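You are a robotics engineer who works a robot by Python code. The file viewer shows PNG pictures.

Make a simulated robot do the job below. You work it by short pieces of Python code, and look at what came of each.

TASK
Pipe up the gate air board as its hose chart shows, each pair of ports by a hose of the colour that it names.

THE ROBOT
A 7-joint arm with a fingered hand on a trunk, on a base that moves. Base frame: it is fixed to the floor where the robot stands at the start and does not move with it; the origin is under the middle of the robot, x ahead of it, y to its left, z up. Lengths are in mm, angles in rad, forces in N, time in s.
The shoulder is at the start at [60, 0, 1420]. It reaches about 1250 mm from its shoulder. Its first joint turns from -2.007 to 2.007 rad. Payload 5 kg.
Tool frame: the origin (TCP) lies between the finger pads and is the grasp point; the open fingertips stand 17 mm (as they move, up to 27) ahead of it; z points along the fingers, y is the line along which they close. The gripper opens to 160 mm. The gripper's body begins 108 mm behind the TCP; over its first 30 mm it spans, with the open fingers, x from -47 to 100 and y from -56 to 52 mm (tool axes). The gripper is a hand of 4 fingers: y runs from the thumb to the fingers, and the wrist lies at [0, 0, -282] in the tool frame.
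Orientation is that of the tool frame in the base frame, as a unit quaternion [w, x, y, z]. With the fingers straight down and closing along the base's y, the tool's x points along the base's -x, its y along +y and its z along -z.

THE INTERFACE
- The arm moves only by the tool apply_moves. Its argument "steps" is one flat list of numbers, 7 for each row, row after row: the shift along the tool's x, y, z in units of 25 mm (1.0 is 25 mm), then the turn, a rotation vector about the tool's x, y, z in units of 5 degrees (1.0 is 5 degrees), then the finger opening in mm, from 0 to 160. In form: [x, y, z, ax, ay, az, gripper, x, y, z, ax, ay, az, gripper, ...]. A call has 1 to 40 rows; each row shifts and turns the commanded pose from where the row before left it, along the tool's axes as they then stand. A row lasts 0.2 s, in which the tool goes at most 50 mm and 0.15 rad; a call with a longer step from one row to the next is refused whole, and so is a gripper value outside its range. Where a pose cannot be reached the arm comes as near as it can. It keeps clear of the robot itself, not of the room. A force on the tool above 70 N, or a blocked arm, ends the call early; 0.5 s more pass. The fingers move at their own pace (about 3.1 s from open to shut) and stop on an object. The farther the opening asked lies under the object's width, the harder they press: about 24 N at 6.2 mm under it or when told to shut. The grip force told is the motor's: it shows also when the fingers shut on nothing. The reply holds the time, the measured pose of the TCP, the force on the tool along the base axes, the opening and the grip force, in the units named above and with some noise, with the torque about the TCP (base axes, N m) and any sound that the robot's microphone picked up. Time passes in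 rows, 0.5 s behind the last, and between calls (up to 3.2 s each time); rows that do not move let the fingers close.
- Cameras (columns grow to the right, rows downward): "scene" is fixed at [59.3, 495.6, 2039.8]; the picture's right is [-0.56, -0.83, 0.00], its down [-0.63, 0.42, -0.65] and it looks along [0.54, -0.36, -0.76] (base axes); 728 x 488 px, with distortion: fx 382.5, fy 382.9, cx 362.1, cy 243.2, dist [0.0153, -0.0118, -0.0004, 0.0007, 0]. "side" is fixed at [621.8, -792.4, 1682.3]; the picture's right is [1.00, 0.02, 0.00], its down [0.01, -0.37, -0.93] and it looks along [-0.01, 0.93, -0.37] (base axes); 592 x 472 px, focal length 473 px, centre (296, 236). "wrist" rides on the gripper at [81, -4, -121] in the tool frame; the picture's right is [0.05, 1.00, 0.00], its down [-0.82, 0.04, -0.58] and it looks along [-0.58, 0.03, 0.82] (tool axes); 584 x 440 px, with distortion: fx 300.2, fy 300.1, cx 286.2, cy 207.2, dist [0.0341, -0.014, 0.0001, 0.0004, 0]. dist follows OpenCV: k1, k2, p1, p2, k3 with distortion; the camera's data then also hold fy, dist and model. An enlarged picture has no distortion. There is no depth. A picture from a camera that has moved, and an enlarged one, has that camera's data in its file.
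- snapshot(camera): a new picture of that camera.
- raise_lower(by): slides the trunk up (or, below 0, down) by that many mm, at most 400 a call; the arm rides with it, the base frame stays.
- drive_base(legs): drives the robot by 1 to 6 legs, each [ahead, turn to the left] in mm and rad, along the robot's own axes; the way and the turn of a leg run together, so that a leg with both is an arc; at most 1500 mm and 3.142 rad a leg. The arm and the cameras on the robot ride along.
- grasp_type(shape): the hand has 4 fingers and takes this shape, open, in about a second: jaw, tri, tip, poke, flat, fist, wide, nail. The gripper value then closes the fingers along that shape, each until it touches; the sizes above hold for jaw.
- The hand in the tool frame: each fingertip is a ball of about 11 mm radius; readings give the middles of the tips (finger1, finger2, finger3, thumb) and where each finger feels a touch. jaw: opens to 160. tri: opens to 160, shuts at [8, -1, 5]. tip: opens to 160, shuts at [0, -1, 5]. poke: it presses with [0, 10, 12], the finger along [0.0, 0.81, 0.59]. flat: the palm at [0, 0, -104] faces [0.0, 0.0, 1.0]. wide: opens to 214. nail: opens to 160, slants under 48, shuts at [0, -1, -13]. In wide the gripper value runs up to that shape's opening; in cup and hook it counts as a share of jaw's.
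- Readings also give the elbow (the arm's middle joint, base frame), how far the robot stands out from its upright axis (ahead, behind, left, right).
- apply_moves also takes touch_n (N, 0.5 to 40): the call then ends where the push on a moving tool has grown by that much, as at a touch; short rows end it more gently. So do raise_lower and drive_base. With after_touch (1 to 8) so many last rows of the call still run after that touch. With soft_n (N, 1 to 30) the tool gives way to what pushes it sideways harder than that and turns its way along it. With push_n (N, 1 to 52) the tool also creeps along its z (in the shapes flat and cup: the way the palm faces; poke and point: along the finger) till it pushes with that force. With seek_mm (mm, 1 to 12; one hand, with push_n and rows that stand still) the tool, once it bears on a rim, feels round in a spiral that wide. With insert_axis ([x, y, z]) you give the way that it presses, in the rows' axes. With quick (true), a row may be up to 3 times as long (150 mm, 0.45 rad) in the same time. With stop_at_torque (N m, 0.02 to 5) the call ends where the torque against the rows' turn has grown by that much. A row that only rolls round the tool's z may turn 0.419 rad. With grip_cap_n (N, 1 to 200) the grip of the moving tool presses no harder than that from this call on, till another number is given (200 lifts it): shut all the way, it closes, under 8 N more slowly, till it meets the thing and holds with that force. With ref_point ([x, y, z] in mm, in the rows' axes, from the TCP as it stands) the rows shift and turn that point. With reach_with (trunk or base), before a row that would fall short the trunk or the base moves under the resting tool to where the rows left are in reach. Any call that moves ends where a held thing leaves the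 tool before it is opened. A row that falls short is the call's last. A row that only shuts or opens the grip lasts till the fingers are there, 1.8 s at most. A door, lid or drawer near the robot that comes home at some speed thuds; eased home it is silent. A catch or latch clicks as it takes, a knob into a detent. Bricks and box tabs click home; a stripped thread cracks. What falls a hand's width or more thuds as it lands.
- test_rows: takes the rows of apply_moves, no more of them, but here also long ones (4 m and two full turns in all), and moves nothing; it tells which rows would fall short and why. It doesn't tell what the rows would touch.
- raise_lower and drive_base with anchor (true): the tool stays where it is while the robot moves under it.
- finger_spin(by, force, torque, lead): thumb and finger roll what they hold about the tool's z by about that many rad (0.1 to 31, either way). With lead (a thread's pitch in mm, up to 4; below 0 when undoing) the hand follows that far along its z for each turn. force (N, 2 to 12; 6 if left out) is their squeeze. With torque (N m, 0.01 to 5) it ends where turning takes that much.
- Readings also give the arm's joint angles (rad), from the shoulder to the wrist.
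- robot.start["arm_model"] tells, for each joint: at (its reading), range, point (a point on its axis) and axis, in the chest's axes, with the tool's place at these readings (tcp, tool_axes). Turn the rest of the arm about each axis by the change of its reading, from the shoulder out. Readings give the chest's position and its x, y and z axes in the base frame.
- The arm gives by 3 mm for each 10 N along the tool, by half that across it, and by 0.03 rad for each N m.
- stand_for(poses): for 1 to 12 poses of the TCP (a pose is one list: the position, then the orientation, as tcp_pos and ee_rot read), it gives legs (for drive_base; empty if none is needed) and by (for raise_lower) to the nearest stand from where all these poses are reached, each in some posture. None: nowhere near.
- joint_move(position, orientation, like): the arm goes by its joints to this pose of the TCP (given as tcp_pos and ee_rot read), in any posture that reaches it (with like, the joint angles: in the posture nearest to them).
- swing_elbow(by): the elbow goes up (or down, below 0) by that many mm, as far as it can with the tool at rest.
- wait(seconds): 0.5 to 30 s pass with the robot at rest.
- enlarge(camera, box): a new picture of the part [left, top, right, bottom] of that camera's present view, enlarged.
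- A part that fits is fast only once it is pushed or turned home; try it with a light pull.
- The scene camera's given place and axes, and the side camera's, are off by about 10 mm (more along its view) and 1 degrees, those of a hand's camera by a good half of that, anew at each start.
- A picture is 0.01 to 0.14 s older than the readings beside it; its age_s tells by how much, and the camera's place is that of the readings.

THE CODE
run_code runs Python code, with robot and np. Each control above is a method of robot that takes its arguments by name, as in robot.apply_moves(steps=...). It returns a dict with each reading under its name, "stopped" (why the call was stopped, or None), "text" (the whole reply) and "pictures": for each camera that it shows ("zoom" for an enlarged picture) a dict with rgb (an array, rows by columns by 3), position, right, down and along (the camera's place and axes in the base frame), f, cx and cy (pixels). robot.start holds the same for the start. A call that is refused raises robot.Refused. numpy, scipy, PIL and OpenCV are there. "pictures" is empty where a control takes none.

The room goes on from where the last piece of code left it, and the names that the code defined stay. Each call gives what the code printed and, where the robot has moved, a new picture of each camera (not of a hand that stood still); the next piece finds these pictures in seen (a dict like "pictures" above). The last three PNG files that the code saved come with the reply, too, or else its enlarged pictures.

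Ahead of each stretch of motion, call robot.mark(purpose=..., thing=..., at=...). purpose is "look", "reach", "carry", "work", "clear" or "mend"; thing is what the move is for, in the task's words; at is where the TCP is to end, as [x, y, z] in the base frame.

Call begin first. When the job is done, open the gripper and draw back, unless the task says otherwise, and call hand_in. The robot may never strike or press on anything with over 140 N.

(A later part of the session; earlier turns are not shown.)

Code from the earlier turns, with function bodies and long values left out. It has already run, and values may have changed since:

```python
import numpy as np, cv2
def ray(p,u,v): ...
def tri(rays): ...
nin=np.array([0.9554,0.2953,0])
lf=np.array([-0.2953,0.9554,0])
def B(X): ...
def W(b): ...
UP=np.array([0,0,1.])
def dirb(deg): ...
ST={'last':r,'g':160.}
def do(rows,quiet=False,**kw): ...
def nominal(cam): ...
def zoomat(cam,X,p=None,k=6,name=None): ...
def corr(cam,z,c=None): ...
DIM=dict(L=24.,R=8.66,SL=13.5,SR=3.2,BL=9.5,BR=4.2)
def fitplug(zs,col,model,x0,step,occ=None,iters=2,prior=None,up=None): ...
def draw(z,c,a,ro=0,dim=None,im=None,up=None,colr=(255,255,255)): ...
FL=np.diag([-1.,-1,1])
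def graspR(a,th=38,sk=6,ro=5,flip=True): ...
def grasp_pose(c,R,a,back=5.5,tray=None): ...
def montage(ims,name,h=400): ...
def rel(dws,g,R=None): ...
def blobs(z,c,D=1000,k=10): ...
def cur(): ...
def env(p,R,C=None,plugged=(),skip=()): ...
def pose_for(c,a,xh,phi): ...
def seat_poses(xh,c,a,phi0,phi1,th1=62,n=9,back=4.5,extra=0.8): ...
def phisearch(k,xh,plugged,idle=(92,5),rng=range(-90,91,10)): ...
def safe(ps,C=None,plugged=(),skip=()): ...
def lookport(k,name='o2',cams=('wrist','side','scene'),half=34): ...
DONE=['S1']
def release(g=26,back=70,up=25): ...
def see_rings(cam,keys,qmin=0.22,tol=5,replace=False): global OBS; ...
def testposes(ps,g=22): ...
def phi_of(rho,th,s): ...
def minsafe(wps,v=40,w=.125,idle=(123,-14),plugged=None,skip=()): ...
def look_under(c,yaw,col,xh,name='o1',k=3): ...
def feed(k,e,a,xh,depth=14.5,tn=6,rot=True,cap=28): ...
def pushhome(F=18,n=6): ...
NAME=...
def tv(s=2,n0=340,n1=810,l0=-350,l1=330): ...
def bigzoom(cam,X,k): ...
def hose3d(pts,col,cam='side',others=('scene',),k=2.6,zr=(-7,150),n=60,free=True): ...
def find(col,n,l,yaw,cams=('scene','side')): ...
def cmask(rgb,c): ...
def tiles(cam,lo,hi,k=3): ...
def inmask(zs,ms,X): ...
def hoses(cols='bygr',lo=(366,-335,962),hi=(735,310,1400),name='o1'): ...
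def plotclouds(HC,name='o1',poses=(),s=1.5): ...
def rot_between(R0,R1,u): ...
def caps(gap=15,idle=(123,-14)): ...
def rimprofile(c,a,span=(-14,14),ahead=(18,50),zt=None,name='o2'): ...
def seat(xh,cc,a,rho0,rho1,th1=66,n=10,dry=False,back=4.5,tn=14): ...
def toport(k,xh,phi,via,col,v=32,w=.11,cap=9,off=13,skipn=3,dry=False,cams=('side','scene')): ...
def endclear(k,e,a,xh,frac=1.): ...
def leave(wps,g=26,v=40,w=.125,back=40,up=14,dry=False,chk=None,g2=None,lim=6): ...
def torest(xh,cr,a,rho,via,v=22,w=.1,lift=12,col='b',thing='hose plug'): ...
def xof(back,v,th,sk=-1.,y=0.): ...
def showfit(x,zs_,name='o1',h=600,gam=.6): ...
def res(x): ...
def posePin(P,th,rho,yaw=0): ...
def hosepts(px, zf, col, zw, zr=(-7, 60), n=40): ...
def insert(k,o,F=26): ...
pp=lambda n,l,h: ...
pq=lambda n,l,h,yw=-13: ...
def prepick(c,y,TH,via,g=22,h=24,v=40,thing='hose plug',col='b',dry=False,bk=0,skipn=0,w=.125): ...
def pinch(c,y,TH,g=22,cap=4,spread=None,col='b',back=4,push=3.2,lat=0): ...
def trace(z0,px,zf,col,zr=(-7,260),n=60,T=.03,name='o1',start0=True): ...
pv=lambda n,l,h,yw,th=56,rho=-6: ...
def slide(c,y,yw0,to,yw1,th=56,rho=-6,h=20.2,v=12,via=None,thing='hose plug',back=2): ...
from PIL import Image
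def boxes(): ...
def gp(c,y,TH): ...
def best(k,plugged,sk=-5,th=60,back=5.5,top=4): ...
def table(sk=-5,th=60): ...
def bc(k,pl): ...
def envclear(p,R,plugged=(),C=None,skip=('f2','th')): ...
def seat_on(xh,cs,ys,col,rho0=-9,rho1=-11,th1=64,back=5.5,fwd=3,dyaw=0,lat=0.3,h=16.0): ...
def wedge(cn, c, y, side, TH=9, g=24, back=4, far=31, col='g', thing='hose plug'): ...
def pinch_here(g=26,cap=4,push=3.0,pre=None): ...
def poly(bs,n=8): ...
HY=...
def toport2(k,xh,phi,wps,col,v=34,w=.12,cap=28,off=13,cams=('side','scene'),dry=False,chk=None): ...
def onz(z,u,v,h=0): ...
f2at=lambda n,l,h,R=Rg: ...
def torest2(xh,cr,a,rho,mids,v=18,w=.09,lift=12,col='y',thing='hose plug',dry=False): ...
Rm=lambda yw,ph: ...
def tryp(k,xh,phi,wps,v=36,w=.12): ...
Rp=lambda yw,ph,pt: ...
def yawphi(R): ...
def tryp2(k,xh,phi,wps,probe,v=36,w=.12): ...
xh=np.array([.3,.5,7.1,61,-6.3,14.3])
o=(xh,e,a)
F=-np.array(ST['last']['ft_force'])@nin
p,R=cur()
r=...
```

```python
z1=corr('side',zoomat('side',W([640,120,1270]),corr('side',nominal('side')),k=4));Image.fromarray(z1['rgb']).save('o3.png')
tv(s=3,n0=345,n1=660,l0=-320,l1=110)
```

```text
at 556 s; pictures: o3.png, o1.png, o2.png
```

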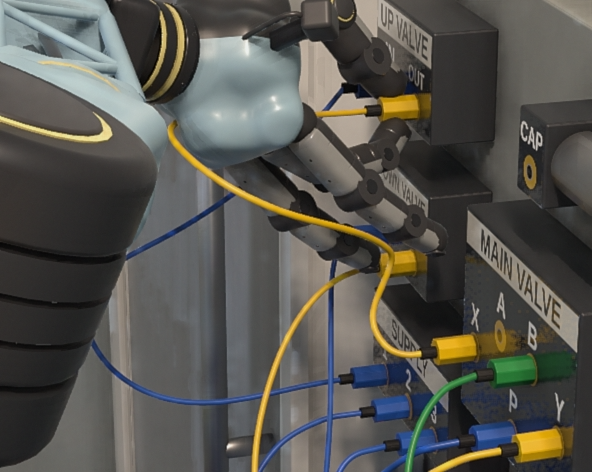

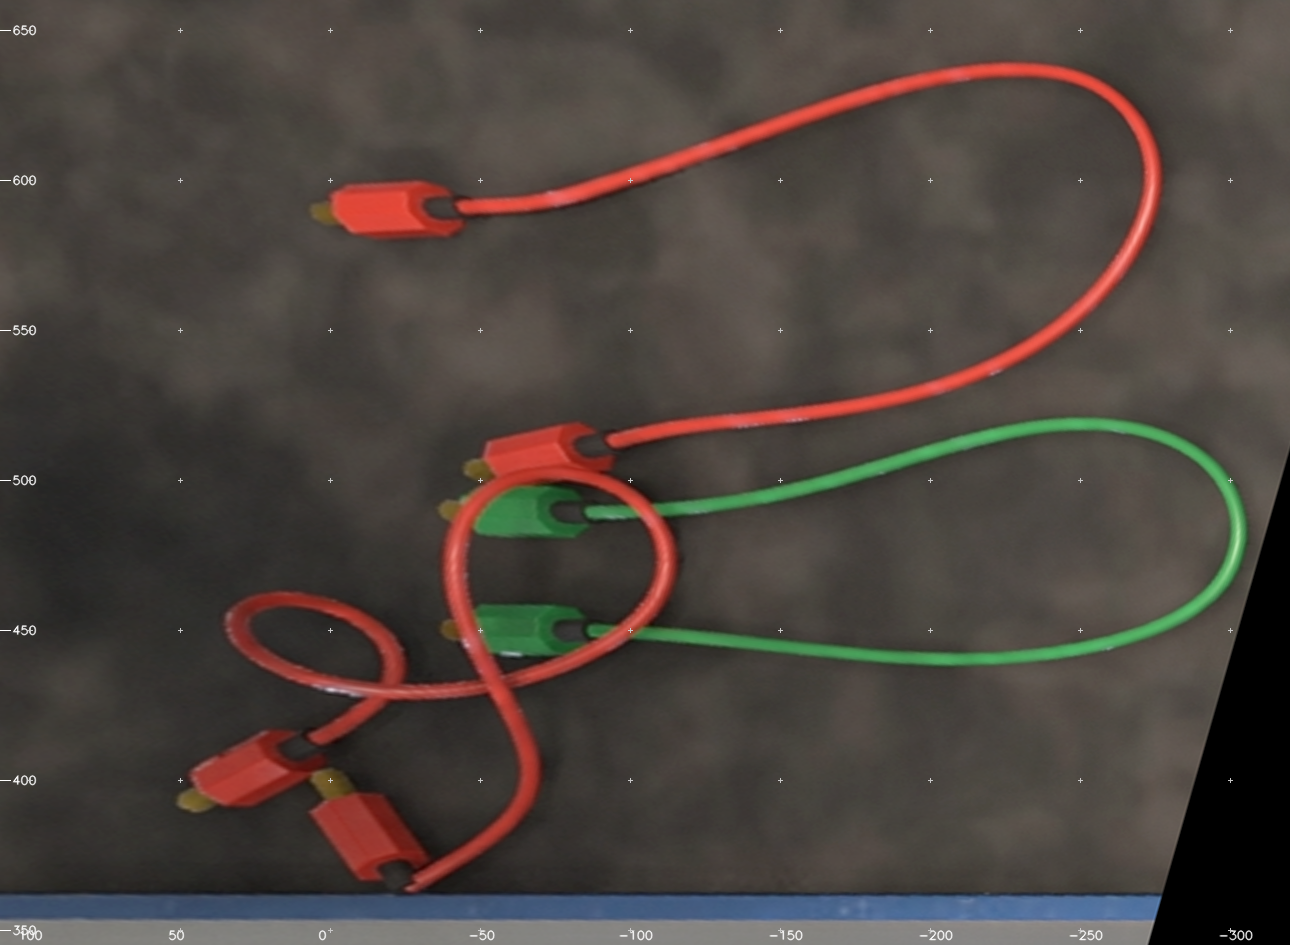

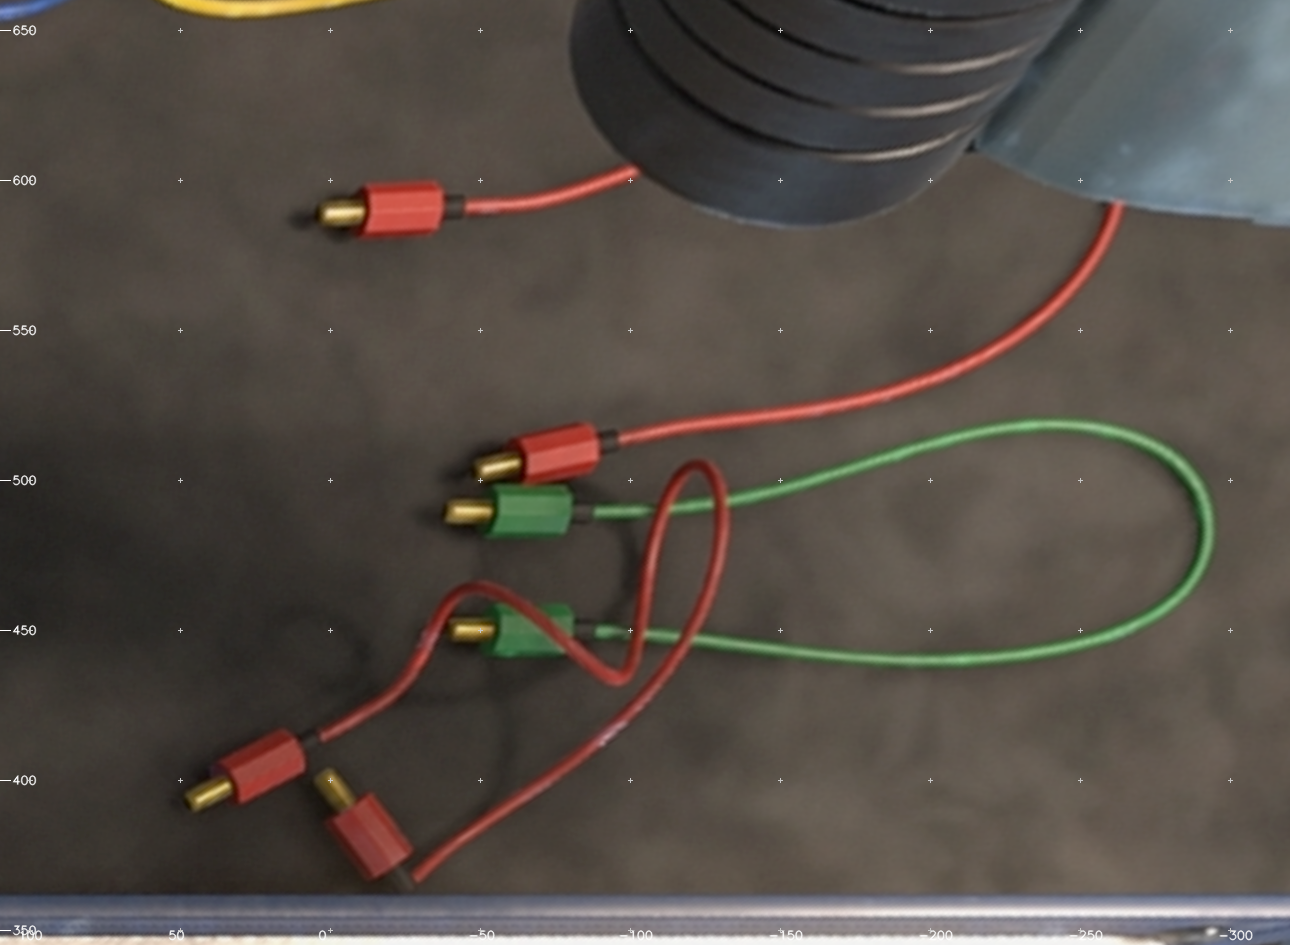

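```python
for th,sk in [(60,-3),(60,-7),(52,-4)]:
    phisearch('A',xof(5.8,-.5,th,sk),DONE,idle=(94,4.5),rng=range(-125,126,5))
for k,pl in [('LI',['A']),('TO',['A','LI']),('CAP',['A','LI','TO']),('LO',['A','LI','TO','CAP']),('ROD',['A','LI','TO','CAP','LO'])]:
    phisearch(k,xof(5.8,-.5,60,-4),DONE+pl,idle=(94,4.5),rng=range(-100,121,10))
cR,yR=find('r',404,22,115);cK,yK=find('r',382,-13,35)
```

```text
A -125:1(f1/main) -120:4(f1/main) -115:9(f1/main) -110:12(th/P) -105:15(th/P) -100:16(th/X) -95:13(th/X) -90:9(th/X) -85:5(th/X) -80:1(th/X) -75:-4(f1/cap) -70:-7(th/X) -65:-10(th/X) -60:-12(th/X) -55:-11(th/X) -50:-9(th/X) -45:-5(th/X) -40:-1(th/X) -35:-3(f1/main) -30:-6(f1/main) -25:-6(f1/main) -20:-6(f1/main) -15:-6(f1/main) -10:-6(f1/main) -5:-13(f3/Y) 0:-8(f3/Y) 5:-6(f1/main) 10:-8(f2/B) 15:-9(f2/B) 20:-10(f1/Y) 25:-16(f1/Y) 30:-16(f1/Y) 35:-14(f1/Y) 40:-13(f1/Y) 45:-9(f1/Y) 50:-6(f1/main) 55:-4(f1/main) 60:-2(f1/main) 65:1(f1/main) 70:2(f2/P) 75:1(f2/P) 80:0(f2/P) 85:0(f2/P) 90:2(f2/P) 95:4(f2/P) 100:7(f2/P) 105:10(f2/P) 110:14(f2/P) 115:13(th/B) 120:10(th/B) 125:7(th/B)
A -125:6(th/P) -120:8(th/P) -115:11(th/P) -110:14(th/P) -105:14(th/X) -100:11(th/X) -95:8(th/X) -90:4(th/X) -85:-0(th/X) -80:-4(th/X) -75:-8(th/X) -70:-13(th/X) -65:-16(th/X) -60:-13(th/X) -55:-10(th/X) -50:-5(th/X) -45:-3(th/X) -40:-0(th/X) -35:0(f1/main) -30:0(f1/main) -25:0(f1/main) -20:-0(f3/Y) -15:-7(f3/Y) -10:-9(f3/Y) -5:-3(f2/B) 0:-5(f2/B) 5:-6(f2/B) 10:-6(f2/B) 15:-11(f1/Y) 20:-17(f1/Y) 25:-14(f1/Y) 30:-15(f1/Y) 35:-10(f1/Y) 40:-4(f1/Y) 45:0(f1/main) 50:1(f1/main) 55:5(f1/main) 60:6(f2/P) 65:5(f2/P) 70:4(f2/P) 75:3(f2/P) 80:4(f2/P) 85:5(f2/P) 90:7(f2/P) 95:10(f2/P) 100:13(f2/P) 105:15(th/B) 110:12(th/B) 115:8(th/B) 120:5(th/B) 125:2(th/B)
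A -125:0(f1/main) -120:5(f1/main) -115:9(f1/main) -110:13(th/P) -105:16(th/X) -100:12(cam/DO) -95:9(th/X) -90:5(th/X) -85:1(th/X) -80:-3(th/X) -75:-7(th/X) -70:-11(th/X) -65:-15(th/X) -60:-14(th/X) -55:-11(th/X) -50:-7(th/X) -45:-4(th/X) -40:-1(th/X) -35:-5(f1/main) -30:-8(f1/main) -25:-8(f1/main) -20:-8(f1/main) -15:-8(f1/main) -10:-8(f1/main) -5:-10(f3/Y) 0:-8(f1/main) 5:-8(f1/main) 10:-8(f1/main) 15:-10(f2/B) 20:-12(f1/Y) 25:-17(f1/Y) 30:-16(f1/Y) 35:-17(f1/Y) 40:-15(f1/Y) 45:-12(f1/Y) 50:-9(f1/Y) 55:-6(f1/Y) 60:-3(f1/main) 65:1(f1/main) 70:3(f2/P) 75:1(f2/P) 80:-1(f2/P) 85:-2(f2/P) 90:-2(f2/P) 95:-1(f2/P) 100:2(f2/P) 105:5(f2/P) 110:9(f2/P) 115:10(th/B) 120:7(th/B) 125:4(th/B)
LI -100:24(f1/tube) -90:14(f1/rod) -80:8(f1/rod) -70:10(f1/rod) -60:14(f1/rod) -50:17(f1/lift) -40:6(f1/lift) -30:-4(f1/lift) -20:-5(f1/lift) -10:-5(f1/lift) 0:-4(f1/lift) 10:-4(f1/lift) 20:-1(f1/lift) 30:5(f1/drop) 40:-5(f1/drop) 50:-5(f1/drop) 60:-5(f1/drop) 70:-5(f1/drop) 80:-5(f1/drop) 90:-5(f1/drop) 100:-6(f1/TI) 110:-5(f1/TI) 120:-5(f1/drop)
TO -100:-5(f1/lift) -90:-5(f1/lift) -80:-5(f1/lift) -70:-5(f1/lift) -60:-2(f1/lift) -50:4(th/TI) -40:-3(th/TI) -30:-7(th/TI) -20:-3(th/TI) -10:4(th/TI) 0:10(th/TI) 10:16(th/TI) 20:21(th/TI) 30:25(th/TI) 40:25(th/drop) 50:25(th/drop) 60:25(th/drop) 70:25(th/drop) 80:25(th/drop) 90:25(th/drop) 100:25(th/drop) 110:25(th/drop) 120:21(palm/rimR)
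CAP -100:27(th/main) -90:28(th/main) -80:28(th/cap) -70:28(th/cap) -60:28(th/cap) -50:29(th/cap) -40:30(th/cap) -30:21(f1/tube) -20:10(f1/tube) -10:5(f1/tube) 0:5(f1/tube) 10:5(f1/tube) 20:10(f1/tube) 30:10(f1/main) 40:-2(f1/main) 50:-5(f1/main) 60:-5(f1/main) 70:-5(f1/main) 80:-5(f1/main) 90:-5(f1/main) 100:-5(f1/main) 110:-5(f1/main) 120:-5(f1/main)
LO -100:12(f1/rod) -90:10(f1/rod) -80:19(f1/rod) -70:21(f1/tube) -60:13(th/LI) -50:4(th/LI) -40:-3(th/LI) -30:-7(th/LI) -20:-3(th/LI) -10:4(th/LI) 0:10(th/LI) 10:16(th/LI) 20:21(th/LI) 30:25(th/LI) 40:25(th/lift) 50:16(f3/TO) 60:3(f3/TO) 70:-2(f1/drop) 80:-5(f1/drop) 90:-5(f1/drop) 100:-6(f1/TO) 110:-5(f1/TO) 120:-5(f1/drop)
ROD -100:31(th/rod) -90:30(th/rod) -80:29(th/rod) -70:28(th/rod) -60:29(th/rod) -50:30(th/rod) -40:31(th/rod) -30:26(f1/tube) -20:22(f1/tube) -10:24(f1/tube) 0:28(f1/tube) 10:28(th/rod) 20:26(f3/lift) 30:25(f3/lift) 40:12(f1/lift) 50:-0(f1/lift) 60:-5(f1/lift) 70:-5(f1/lift) 80:-5(f1/lift) 90:-5(f1/lift) 100:-5(f1/lift) 110:-5(f1/lift) 120:-5(f1/lift)
scene plug [404.4  22.9 117.1] moved [0.4 0.9] fit 99
side plug [404.1  23.4 116.5] moved [0.1 1.4] fit 41
scene plug [382.3 -14.1  38.5] moved [ 0.3 -1.1] fit 116
side plug [381.2 -13.3  36.9] moved [-0.8 -0.3] fit 58
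at 556 s; pictures: 2853_zoom.png, 2855_zoom.png, 2857_zoom.png
```

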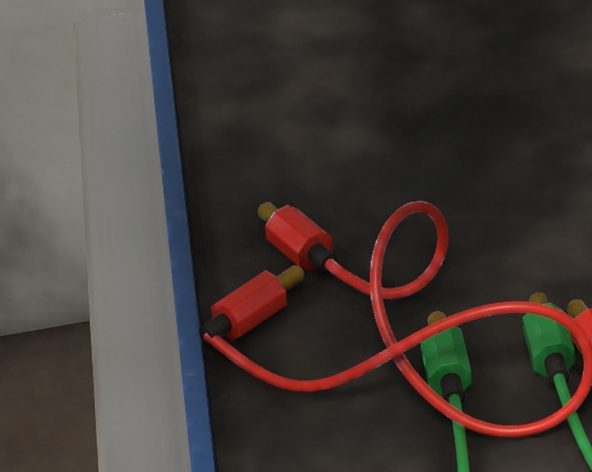

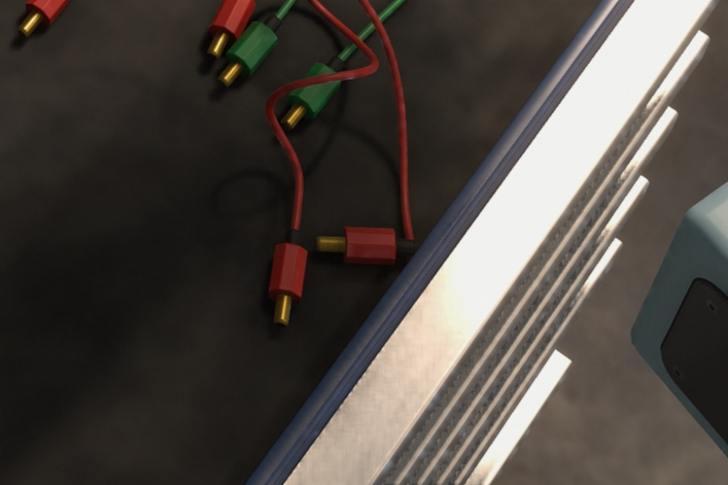

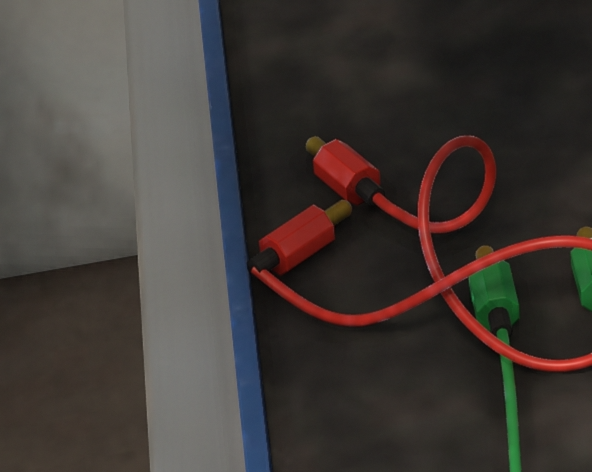

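```python
c,y=cR,yR;TH=9;Rg=graspR(dirb(y-2),TH,0,-1.8);pg=grasp_pose(c,Rg,dirb(y),back=-3);p0,R0=cur()
HX=poly([(706,195,1325),(600,195,1318),(550,170,1290),(545,125,1245),(590,85,1210),(706,72,1204)])
HG=poly([(706,-21,1230),(665,-30,1210),(640,-50,1150),(645,-70,1085),(680,-70,1060),(660,-60,1095),(645,-120,1085),(670,-180,1100)])
wps=[(W([660,185,1400]),rot_between(R0,Rg,.08)),(W([590,90,1380]),rot_between(R0,Rg,.33)),(W([490,5,1240]),rot_between(R0,Rg,.66)),(W([420,15,1085]),rot_between(R0,Rg,.95)),(pg+UP*22,Rg)]
leave(wps,g=24,g2=20,back=30,up=36,chk=np.vstack([HX,HY,HG]),dry=True)
```

```text
rows 29 min clear 23 (21.3, 'th/rimF') [34.9, 63.3, 66.0, 68.9, 61.0, 58.8, 60.6, 63.3, 67.9, 74.2, 83.3, 76.5, 70.2, 69.2, 76.0, 90.0, 102.4, 115.5, 127.8, 125.5, 92.8, 53.9, 29.3, 21.3, 21.3]
hose [16.7, 13.4, 33.2, 40.1, 52.5, 54.6, 62.0, 76.2, 87.8, 94.8, 91.9, 87.3, 81.9, 76.8, 71.6, 65.4, 55.5, 54.8, 52.5, 51.2, 49.3, 50.6, 52.8, 61.8, 79.0, 93.0, 98.2, 98.2]
at 556 s; pictures: scene, wrist, side
```

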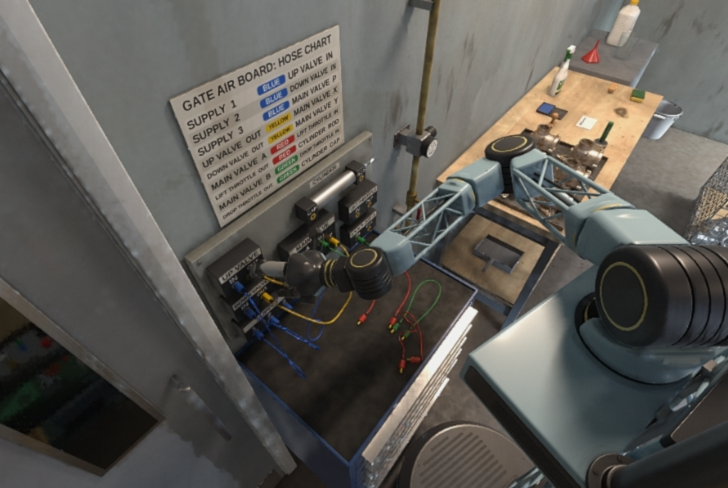

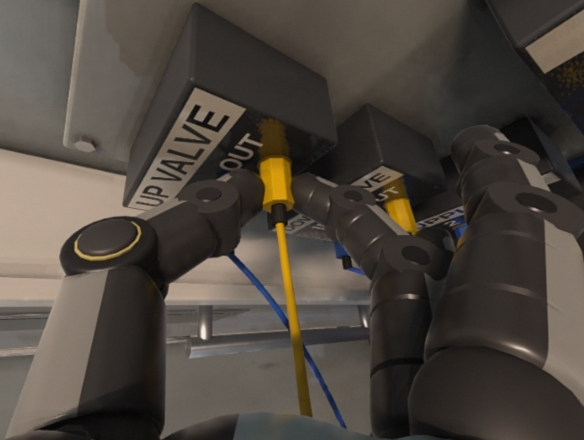

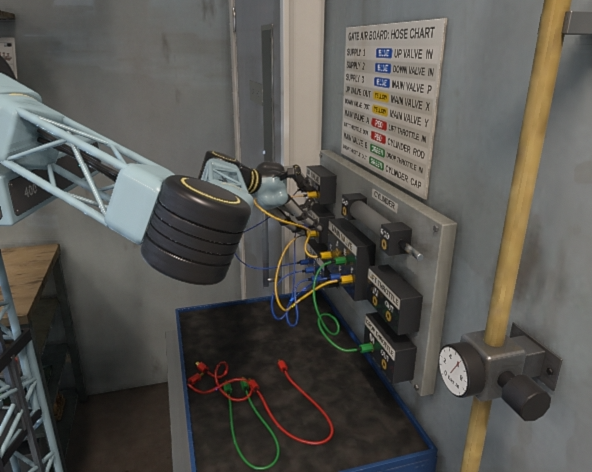

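```python
r=leave([(W([668,195,1385]),rot_between(R0,Rg,.05)),(W([645,178,1420]),rot_between(R0,Rg,.14))],g=24,back=30,up=26,v=32)
z1=corr('side',zoomat('side',W([620,120,1290]),corr('side',nominal('side')),k=3));Image.fromarray(z1['rgb']).save('o3.png')
```

```text
rows 10 min clear 0 (32.9, 'th/up') [32.9, 56.7, 67.5, 76.1, 77.6, 77.6]
stopped: None | B [ 641.2  179.4 1422.7]
{'time': 558.5, 'tcp_pos': [558.8, 362.1, 1422.7], 'ft_force': [0.9, 0.4, 0.5], 'wrist_torque': [0.05, 0.0, 0.0], 'width': 24.0, 'grasp_force': 0.1, 'fingertips': [[30.1, 125.4, -15.3], [0.4, 21.9, 6.0], [-30.2, 124.8, -15.2], [0.1, -24.7, 4.2]], 'joint angles': [0.712, 1.508, 1.309, 2.503, 0.176, -0.845, 0.805], 'elbow': [463.6, -293.6, 1635.0]}
["joints allow a turn about the tool's z of: [0.698, -6.283]", 'heard: pop, thud', 'stops so far: 1, the hardest at 77 N']
err [-3.8  1.4  2.7]
at 559 s; pictures: scene, wrist, side, o3.png
```

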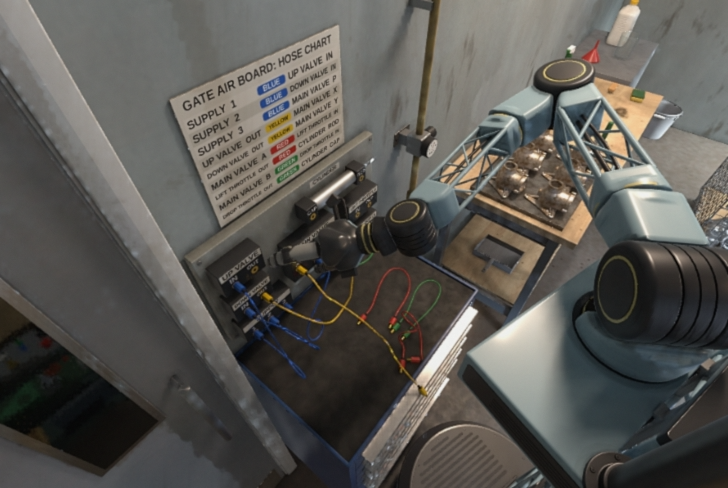

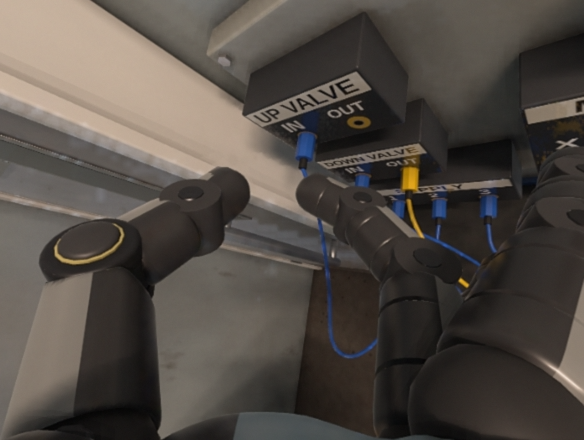

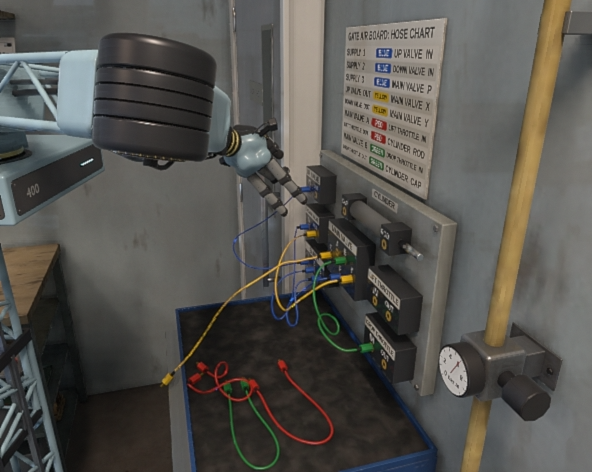

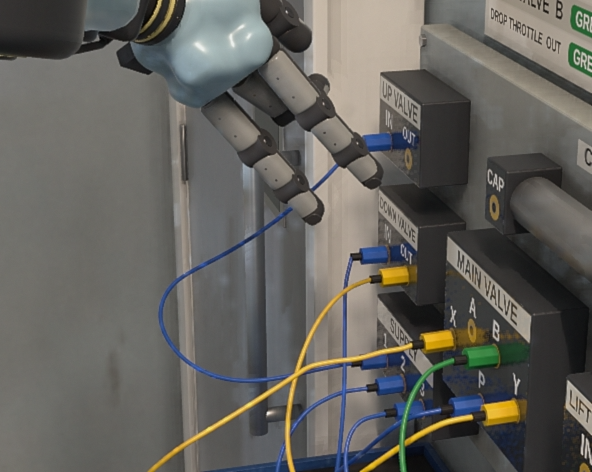

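```python
DONE.remove('UO')
r=robot.wait(seconds=1.0);print([l for l in r['text'].split('\n') if 'heard' in l])
z1=corr('side',zoomat('side',W([480,30,1060]),corr('side',nominal('side')),k=2.2));Image.fromarray(z1['rgb']).save('o1.png')
z2=corr('scene',zoomat('scene',W([500,30,1060]),corr('scene',nominal('scene')),k=2.4));Image.fromarray(z2['rgb']).save('o2.png')
lookport('X',name='o3',cams=('side','scene'))
```

```text
[]
at 561 s; pictures: scene, wrist, side, o1.png, o2.png, o3.png
```

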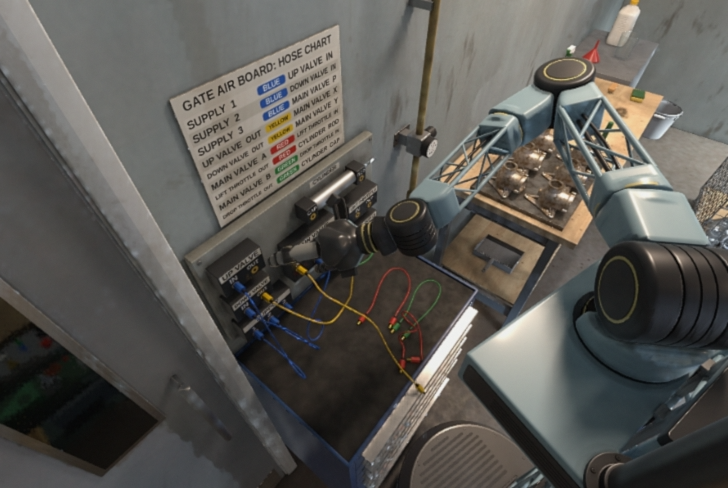

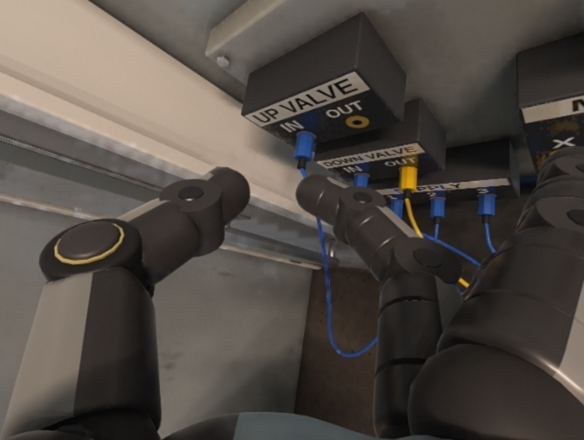

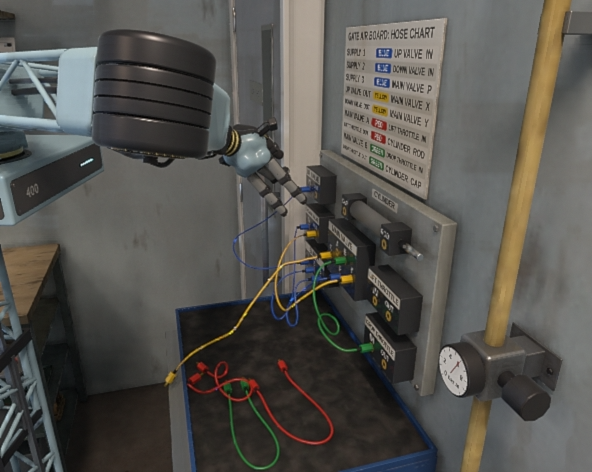

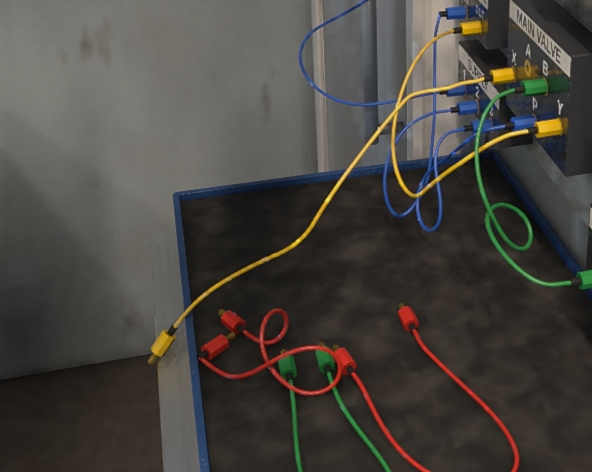

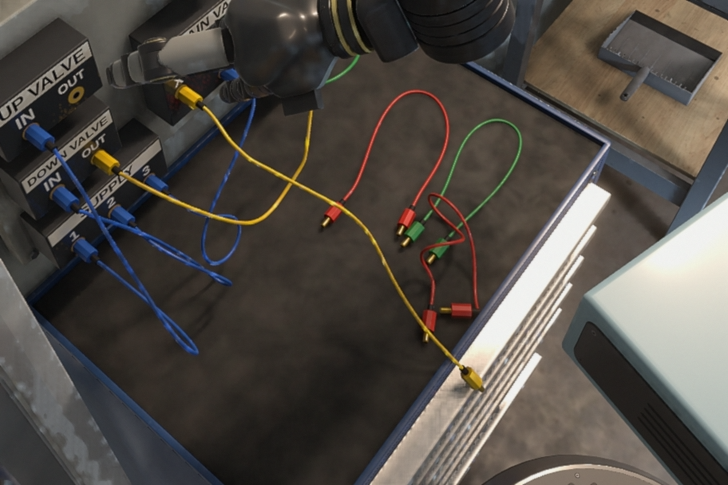

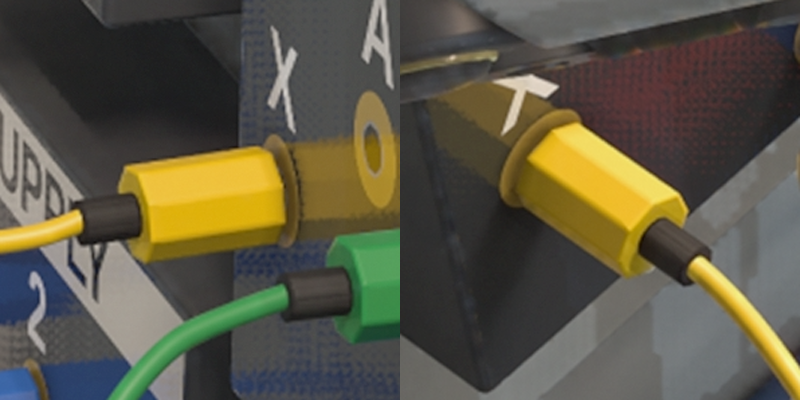

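```python
X0=tri([ray(z1,162,344),ray(z2,472,378)]);X0=X0[0] if isinstance(X0,tuple) else X0
Xt=tri([ray(z1,151,362),ray(z2,484,390)]);Xt=Xt[0] if isinstance(Xt,tuple) else Xt;print(B(X0),B(Xt))
zs=[corr(cm,zoomat(cm,X0,corr(cm,nominal(cm)),k=6)) for cm in ('side','scene')]
def md5(x): return W(x[:3]),dirb(x[3])*np.cos(np.radians(x[4]))+UP*np.sin(np.radians(x[4])),0,DIM
d_=B(Xt-X0);x0=np.r_[B(X0),np.degrees(np.arctan2(d_[1],d_[0])),np.degrees(np.arctan2(d_[2],np.hypot(*d_[:2])))]
x5,fv=fitplug(zs,'y',md5,x0,[2,2,2,6,6],iters=3);print(x0.round(1),x5.round(1),fv)
montage([draw(z,*md5(x5)) for z in zs],'o1',h=480)
zs2=[corr(cm,zoomat(cm,X0,corr(cm,nominal(cm)),k=6)) for cm in ('side','scene')];montage([z['rgb'] for z in zs2],'o2',h=480)
HX=trace(z2,[(460,366),(435,340),(412,310),(392,280),(378,248),(358,220),(325,198),(280,178),(245,160),(222,132),(203,107)],[z1],'y',zr=(-20,260),name='o3',start0=False);print(np.array([B(x) for x in HX[::5]]).round())
```

```text
[327.30791028  38.94489301 944.37906223] [312.01117016  35.0392866  925.87449597]
[ 327.3   38.9  944.4 -165.7  -49.5] [ 328.1   39.5  944.7 -167.4  -50.6] 83.55323437709598
[[ 344.   45.  967.]
 [ 376.   48.  992.]
 [ 408.   47. 1012.]
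 [ 439.   40. 1029.]
 [ 470.   30. 1048.]
 [ 497.   25. 1078.]
 [ 523.   31. 1111.]
 [ 552.   45. 1135.]
 [ 608.   35. 1092.]
 [ 646.   46. 1098.]
 [ 679.   53. 1115.]
 [ 712.   50. 1134.]]
at 561 s; pictures: o1.png, o2.png, o3.png
```

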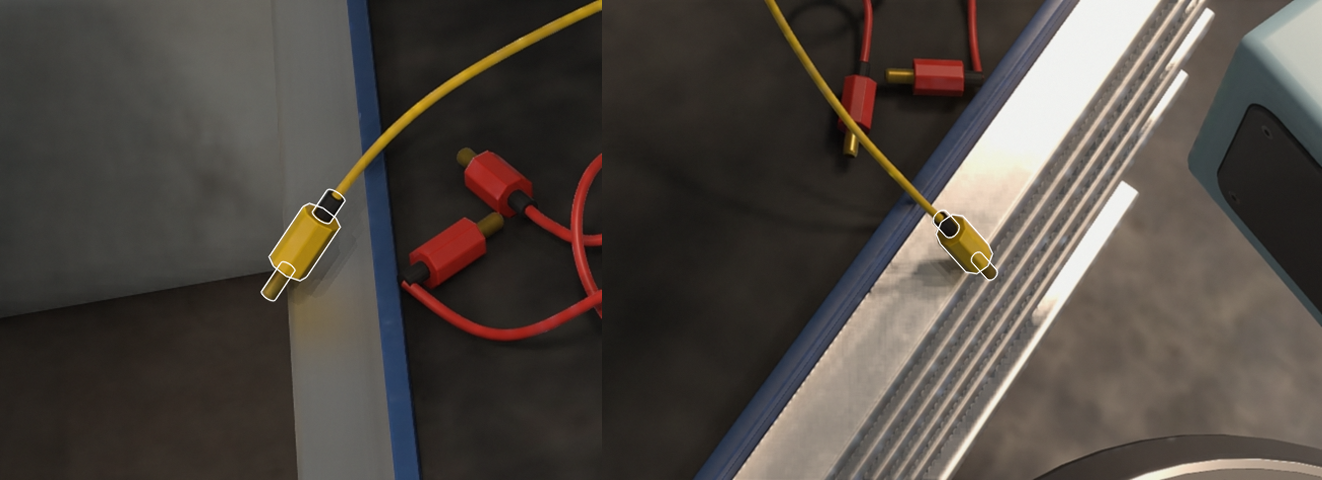

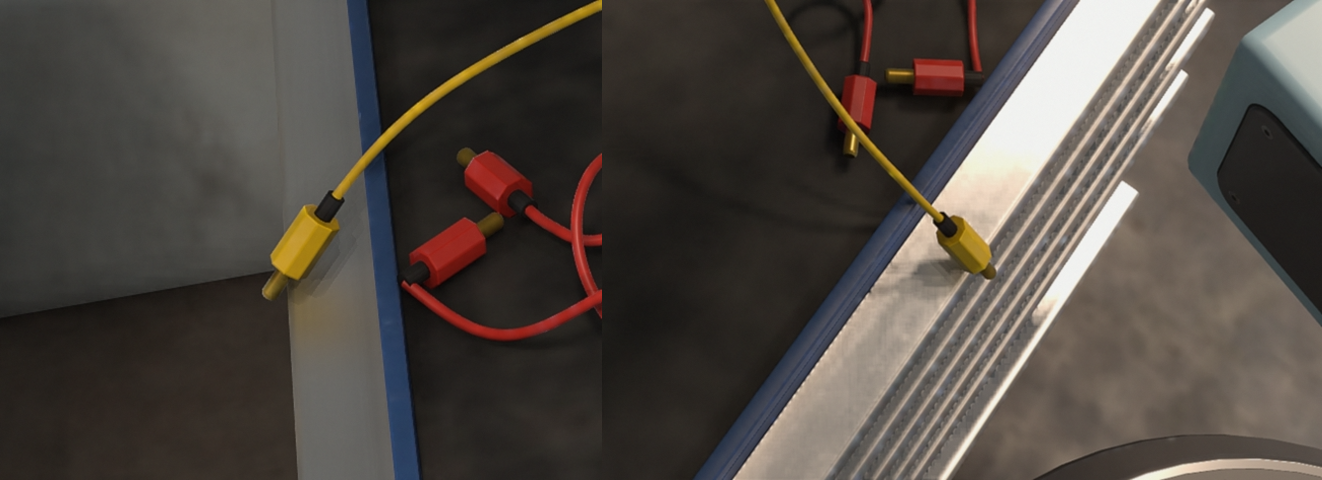

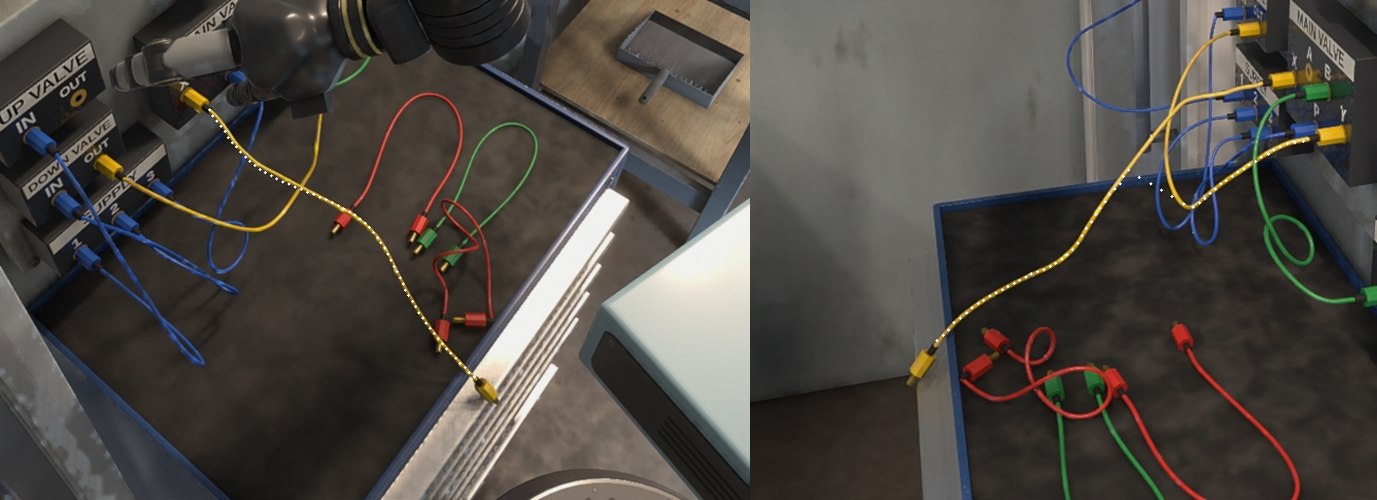

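```python
import inspect
from PIL import Image
P={c:robot.snapshot(camera=c)['pictures'][c] for c in ['scene','side','wrist']}
for c in P: Image.fromarray(P[c]['rgb']).resize((P[c]['rgb'].shape[1]*2,P[c]['rgb'].shape[0]*2),Image.LANCZOS).save(f'now_{c}.png')
```

```text
at 561 s; pictures: now_scene.png, now_side.png, now_wrist.png
```

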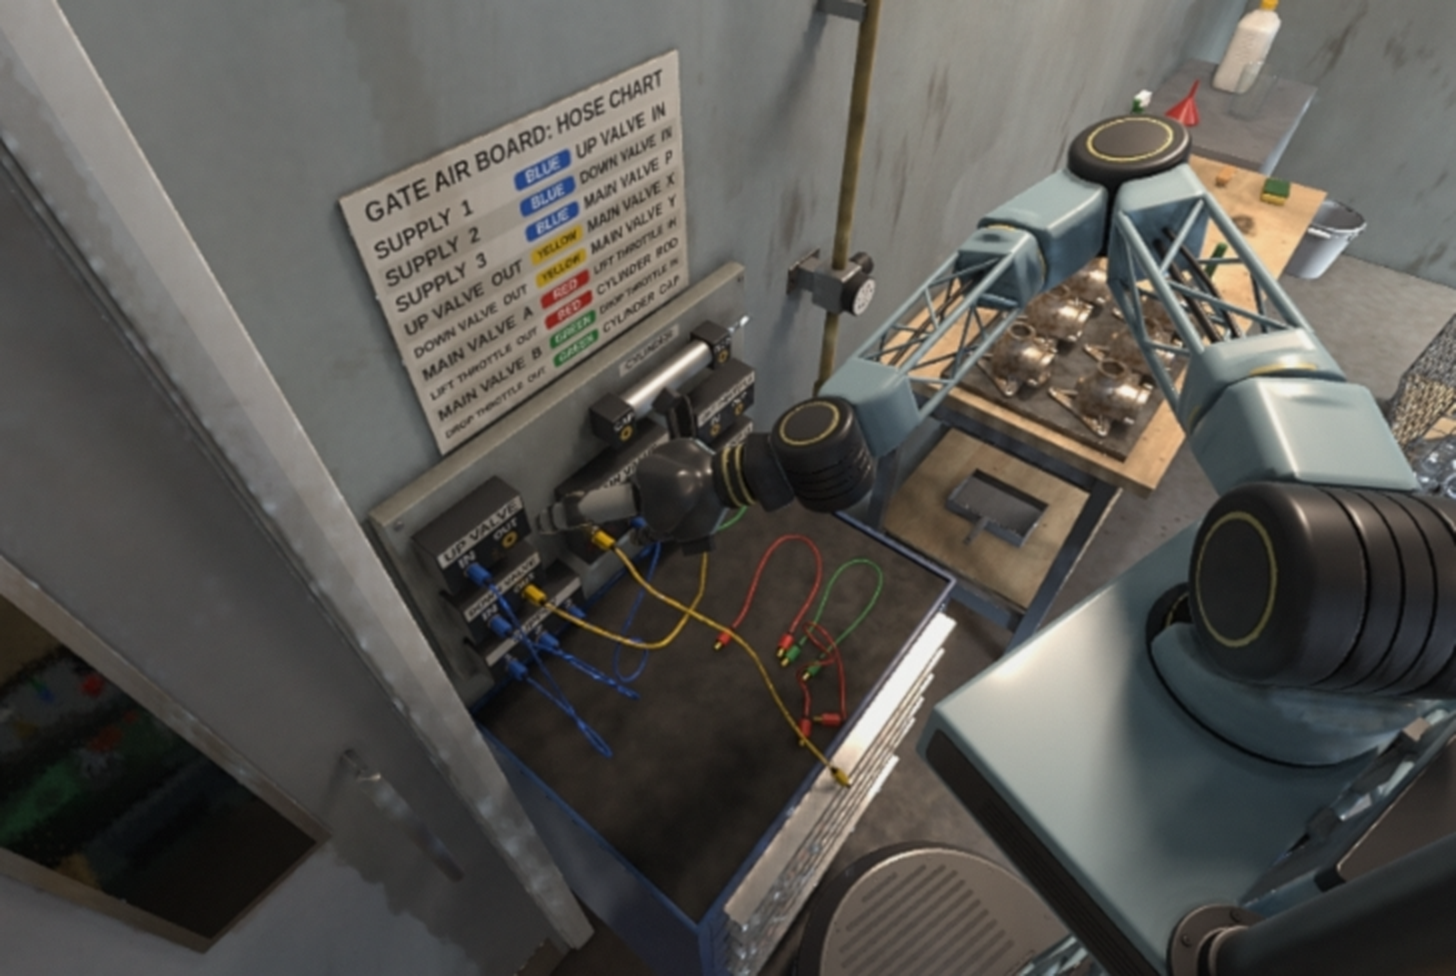

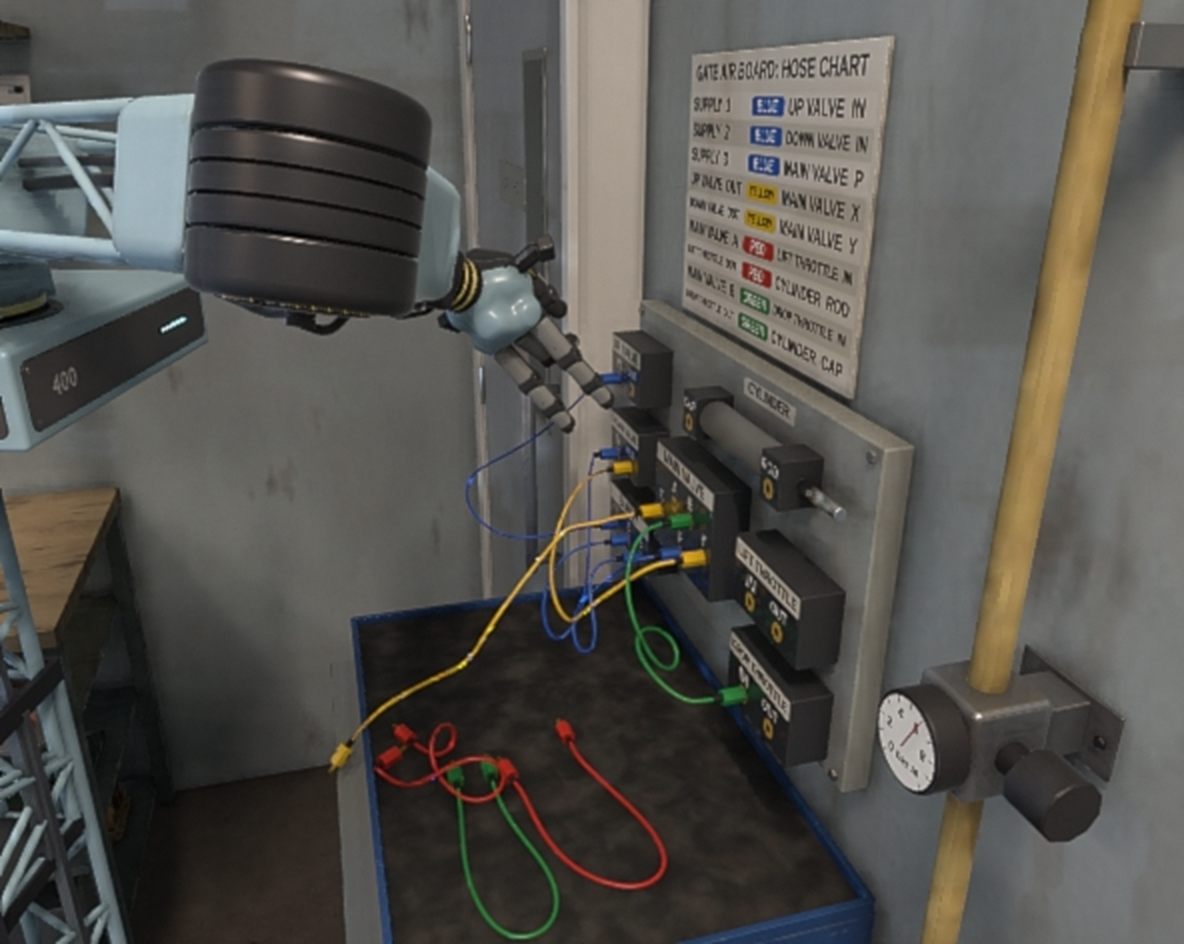

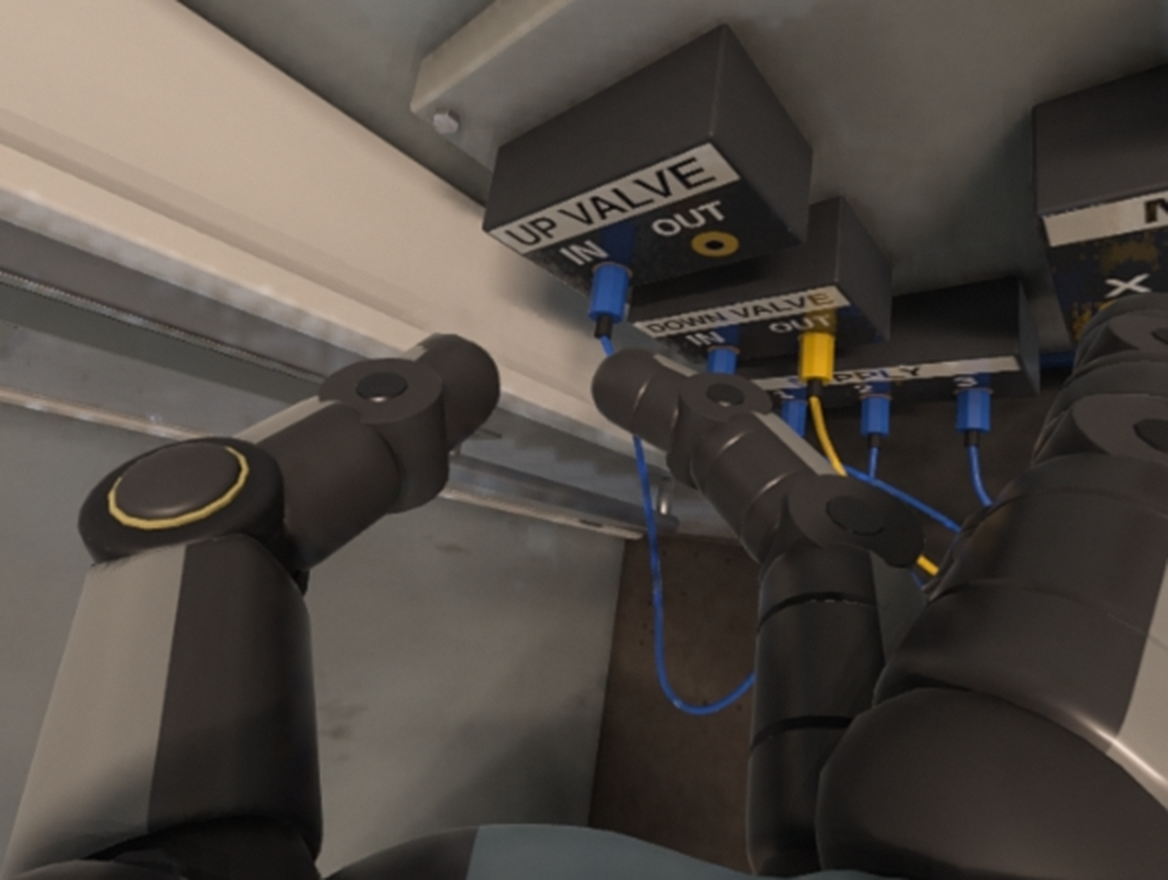

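```python
print(boxes())
print(caps())
print(xh, FL, nin, lf)
```

```text
{'up': (array([ 738.70236044,  165.        , 1308.        ]), array([ 900,  283, 1383])), 'down': (array([ 738.70236044,  165.        , 1199.        ]), array([ 900,  283, 1274])), 'sup': (array([ 738.70236044,  115.        , 1089.        ]), array([ 900,  283, 1164])), 'main': (array([ 738.70236044,  -85.        , 1159.        ]), array([ 900,   93, 1293])), 'lift': (array([ 738.70236044, -284.        , 1197.        ]), array([ 900, -146, 1272])), 'drop': (array([ 738.70236044, -284.        , 1088.        ]), array([ 900, -146, 1163])), 'cap': (array([ 738.70236044,  -25.        , 1327.        ]), array([ 900,   14, 1383])), 'rod': (array([ 738.70236044, -225.        , 1327.        ]), array([ 900, -187, 1383])), 'tube': (array([ 748.20236044, -270.        , 1335.        ]), array([ 900,    0, 1378])), 'plate': (array([ 794.20236044, -325.        , 1030.        ]), array([1200,  305, 1430])), 'wall': (array([ 812, -900,    0]), array([1200,  900, 3000])), 'frame': (array([695, 347,   0]), array([1200,  900, 3000])), 'tray': (array([ 354. , -354.5,    0. ]), array([900. , 321. , 960.4])), 'pipe': (array([ 680, -600,  900]), array([ 900, -440, 3000])), 'rimL': (array([354, 313, 900]), array([808. , 321. , 970.4])), 'rimB': (array([ 799, -345,  900]), array([808. , 321. , 970.4])), 'rimF': (array([ 354, -345,  900]), array([362. , 321. , 970.4])), 'rimR': (array([ 354. , -354.5,  900. ]), array([ 808. , -346.4,  970.4]))}
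{'f2': [(array([ 0. , 17.5,  6. ]), array([  0. ,  39.5, -12.6]), 10), (array([  0. ,  39.5, -12.6]), array([  0. ,  54. , -51.5]), 12), (array([  0. ,  54. , -51.5]), array([   0.,   36., -105.]), 14)], 'th': [(array([  0., -20.,   4.]), array([  0. , -33.5, -19. ]), 12), (array([  0. , -33.5, -19. ]), array([  0., -57., -52.]), 14), (array([  0., -57., -52.]), array([   0.,  -30., -108.]), 16)], 'f1': [(array([ 30., 123., -14.]), array([ 30., 107., -33.]), 9.5), (array([ 30., 107., -33.]), array([ 30.,  80., -62.]), 12), (array([ 30.,  80., -62.]), array([  30.,   40., -105.]), 15), (array([ 33.        , 128.79722171,  -7.11579922]), array([ 27.        , 128.79722171,  -7.11579922]), 4)], 'f3': [(array([-30., 123., -14.]), array([-30., 107., -33.]), 9.5), (array([-30., 107., -33.]), array([-30.,  80., -62.]), 12), (array([-30.,  80., -62.]), array([ -30.,   40., -105.]), 15), (array([-27.        , 128.79722171,  -7.11579922]), array([-33.        , 128.79722171,  -7.11579922]), 4)], 'cam': [(array([  90. ,   -4.5, -138. ]), array([  93. ,   -4.5, -142. ]), 19), (array([  86.,   -4., -138.]), array([  40.,    0., -135.]), 10), (array([  95.,   -4., -156.]), array([  40.,    0., -160.]), 5)], 'palm': [(array([ -18.,  -10., -135.]), array([  18.,  -10., -135.]), 36), (array([ -18.,   20., -135.]), array([  18.,   20., -135.]), 34), (array([   0.,    0., -150.]), array([   0.,    0., -290.]), 42), (array([ -55.,    0., -135.]), array([ -45.,    0., -165.]), 12)]}
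[ 0.3  0.5  7.1 61.  -6.3 14.3] [[-1.  0.  0.]
 [ 0. -1.  0.]
 [ 0.  0.  1.]] [0.9547017  0.29756455 0.        ] [-0.29756455  0.9547017   0.        ]
at 561 s; pictures: none, as the robot has not moved
```

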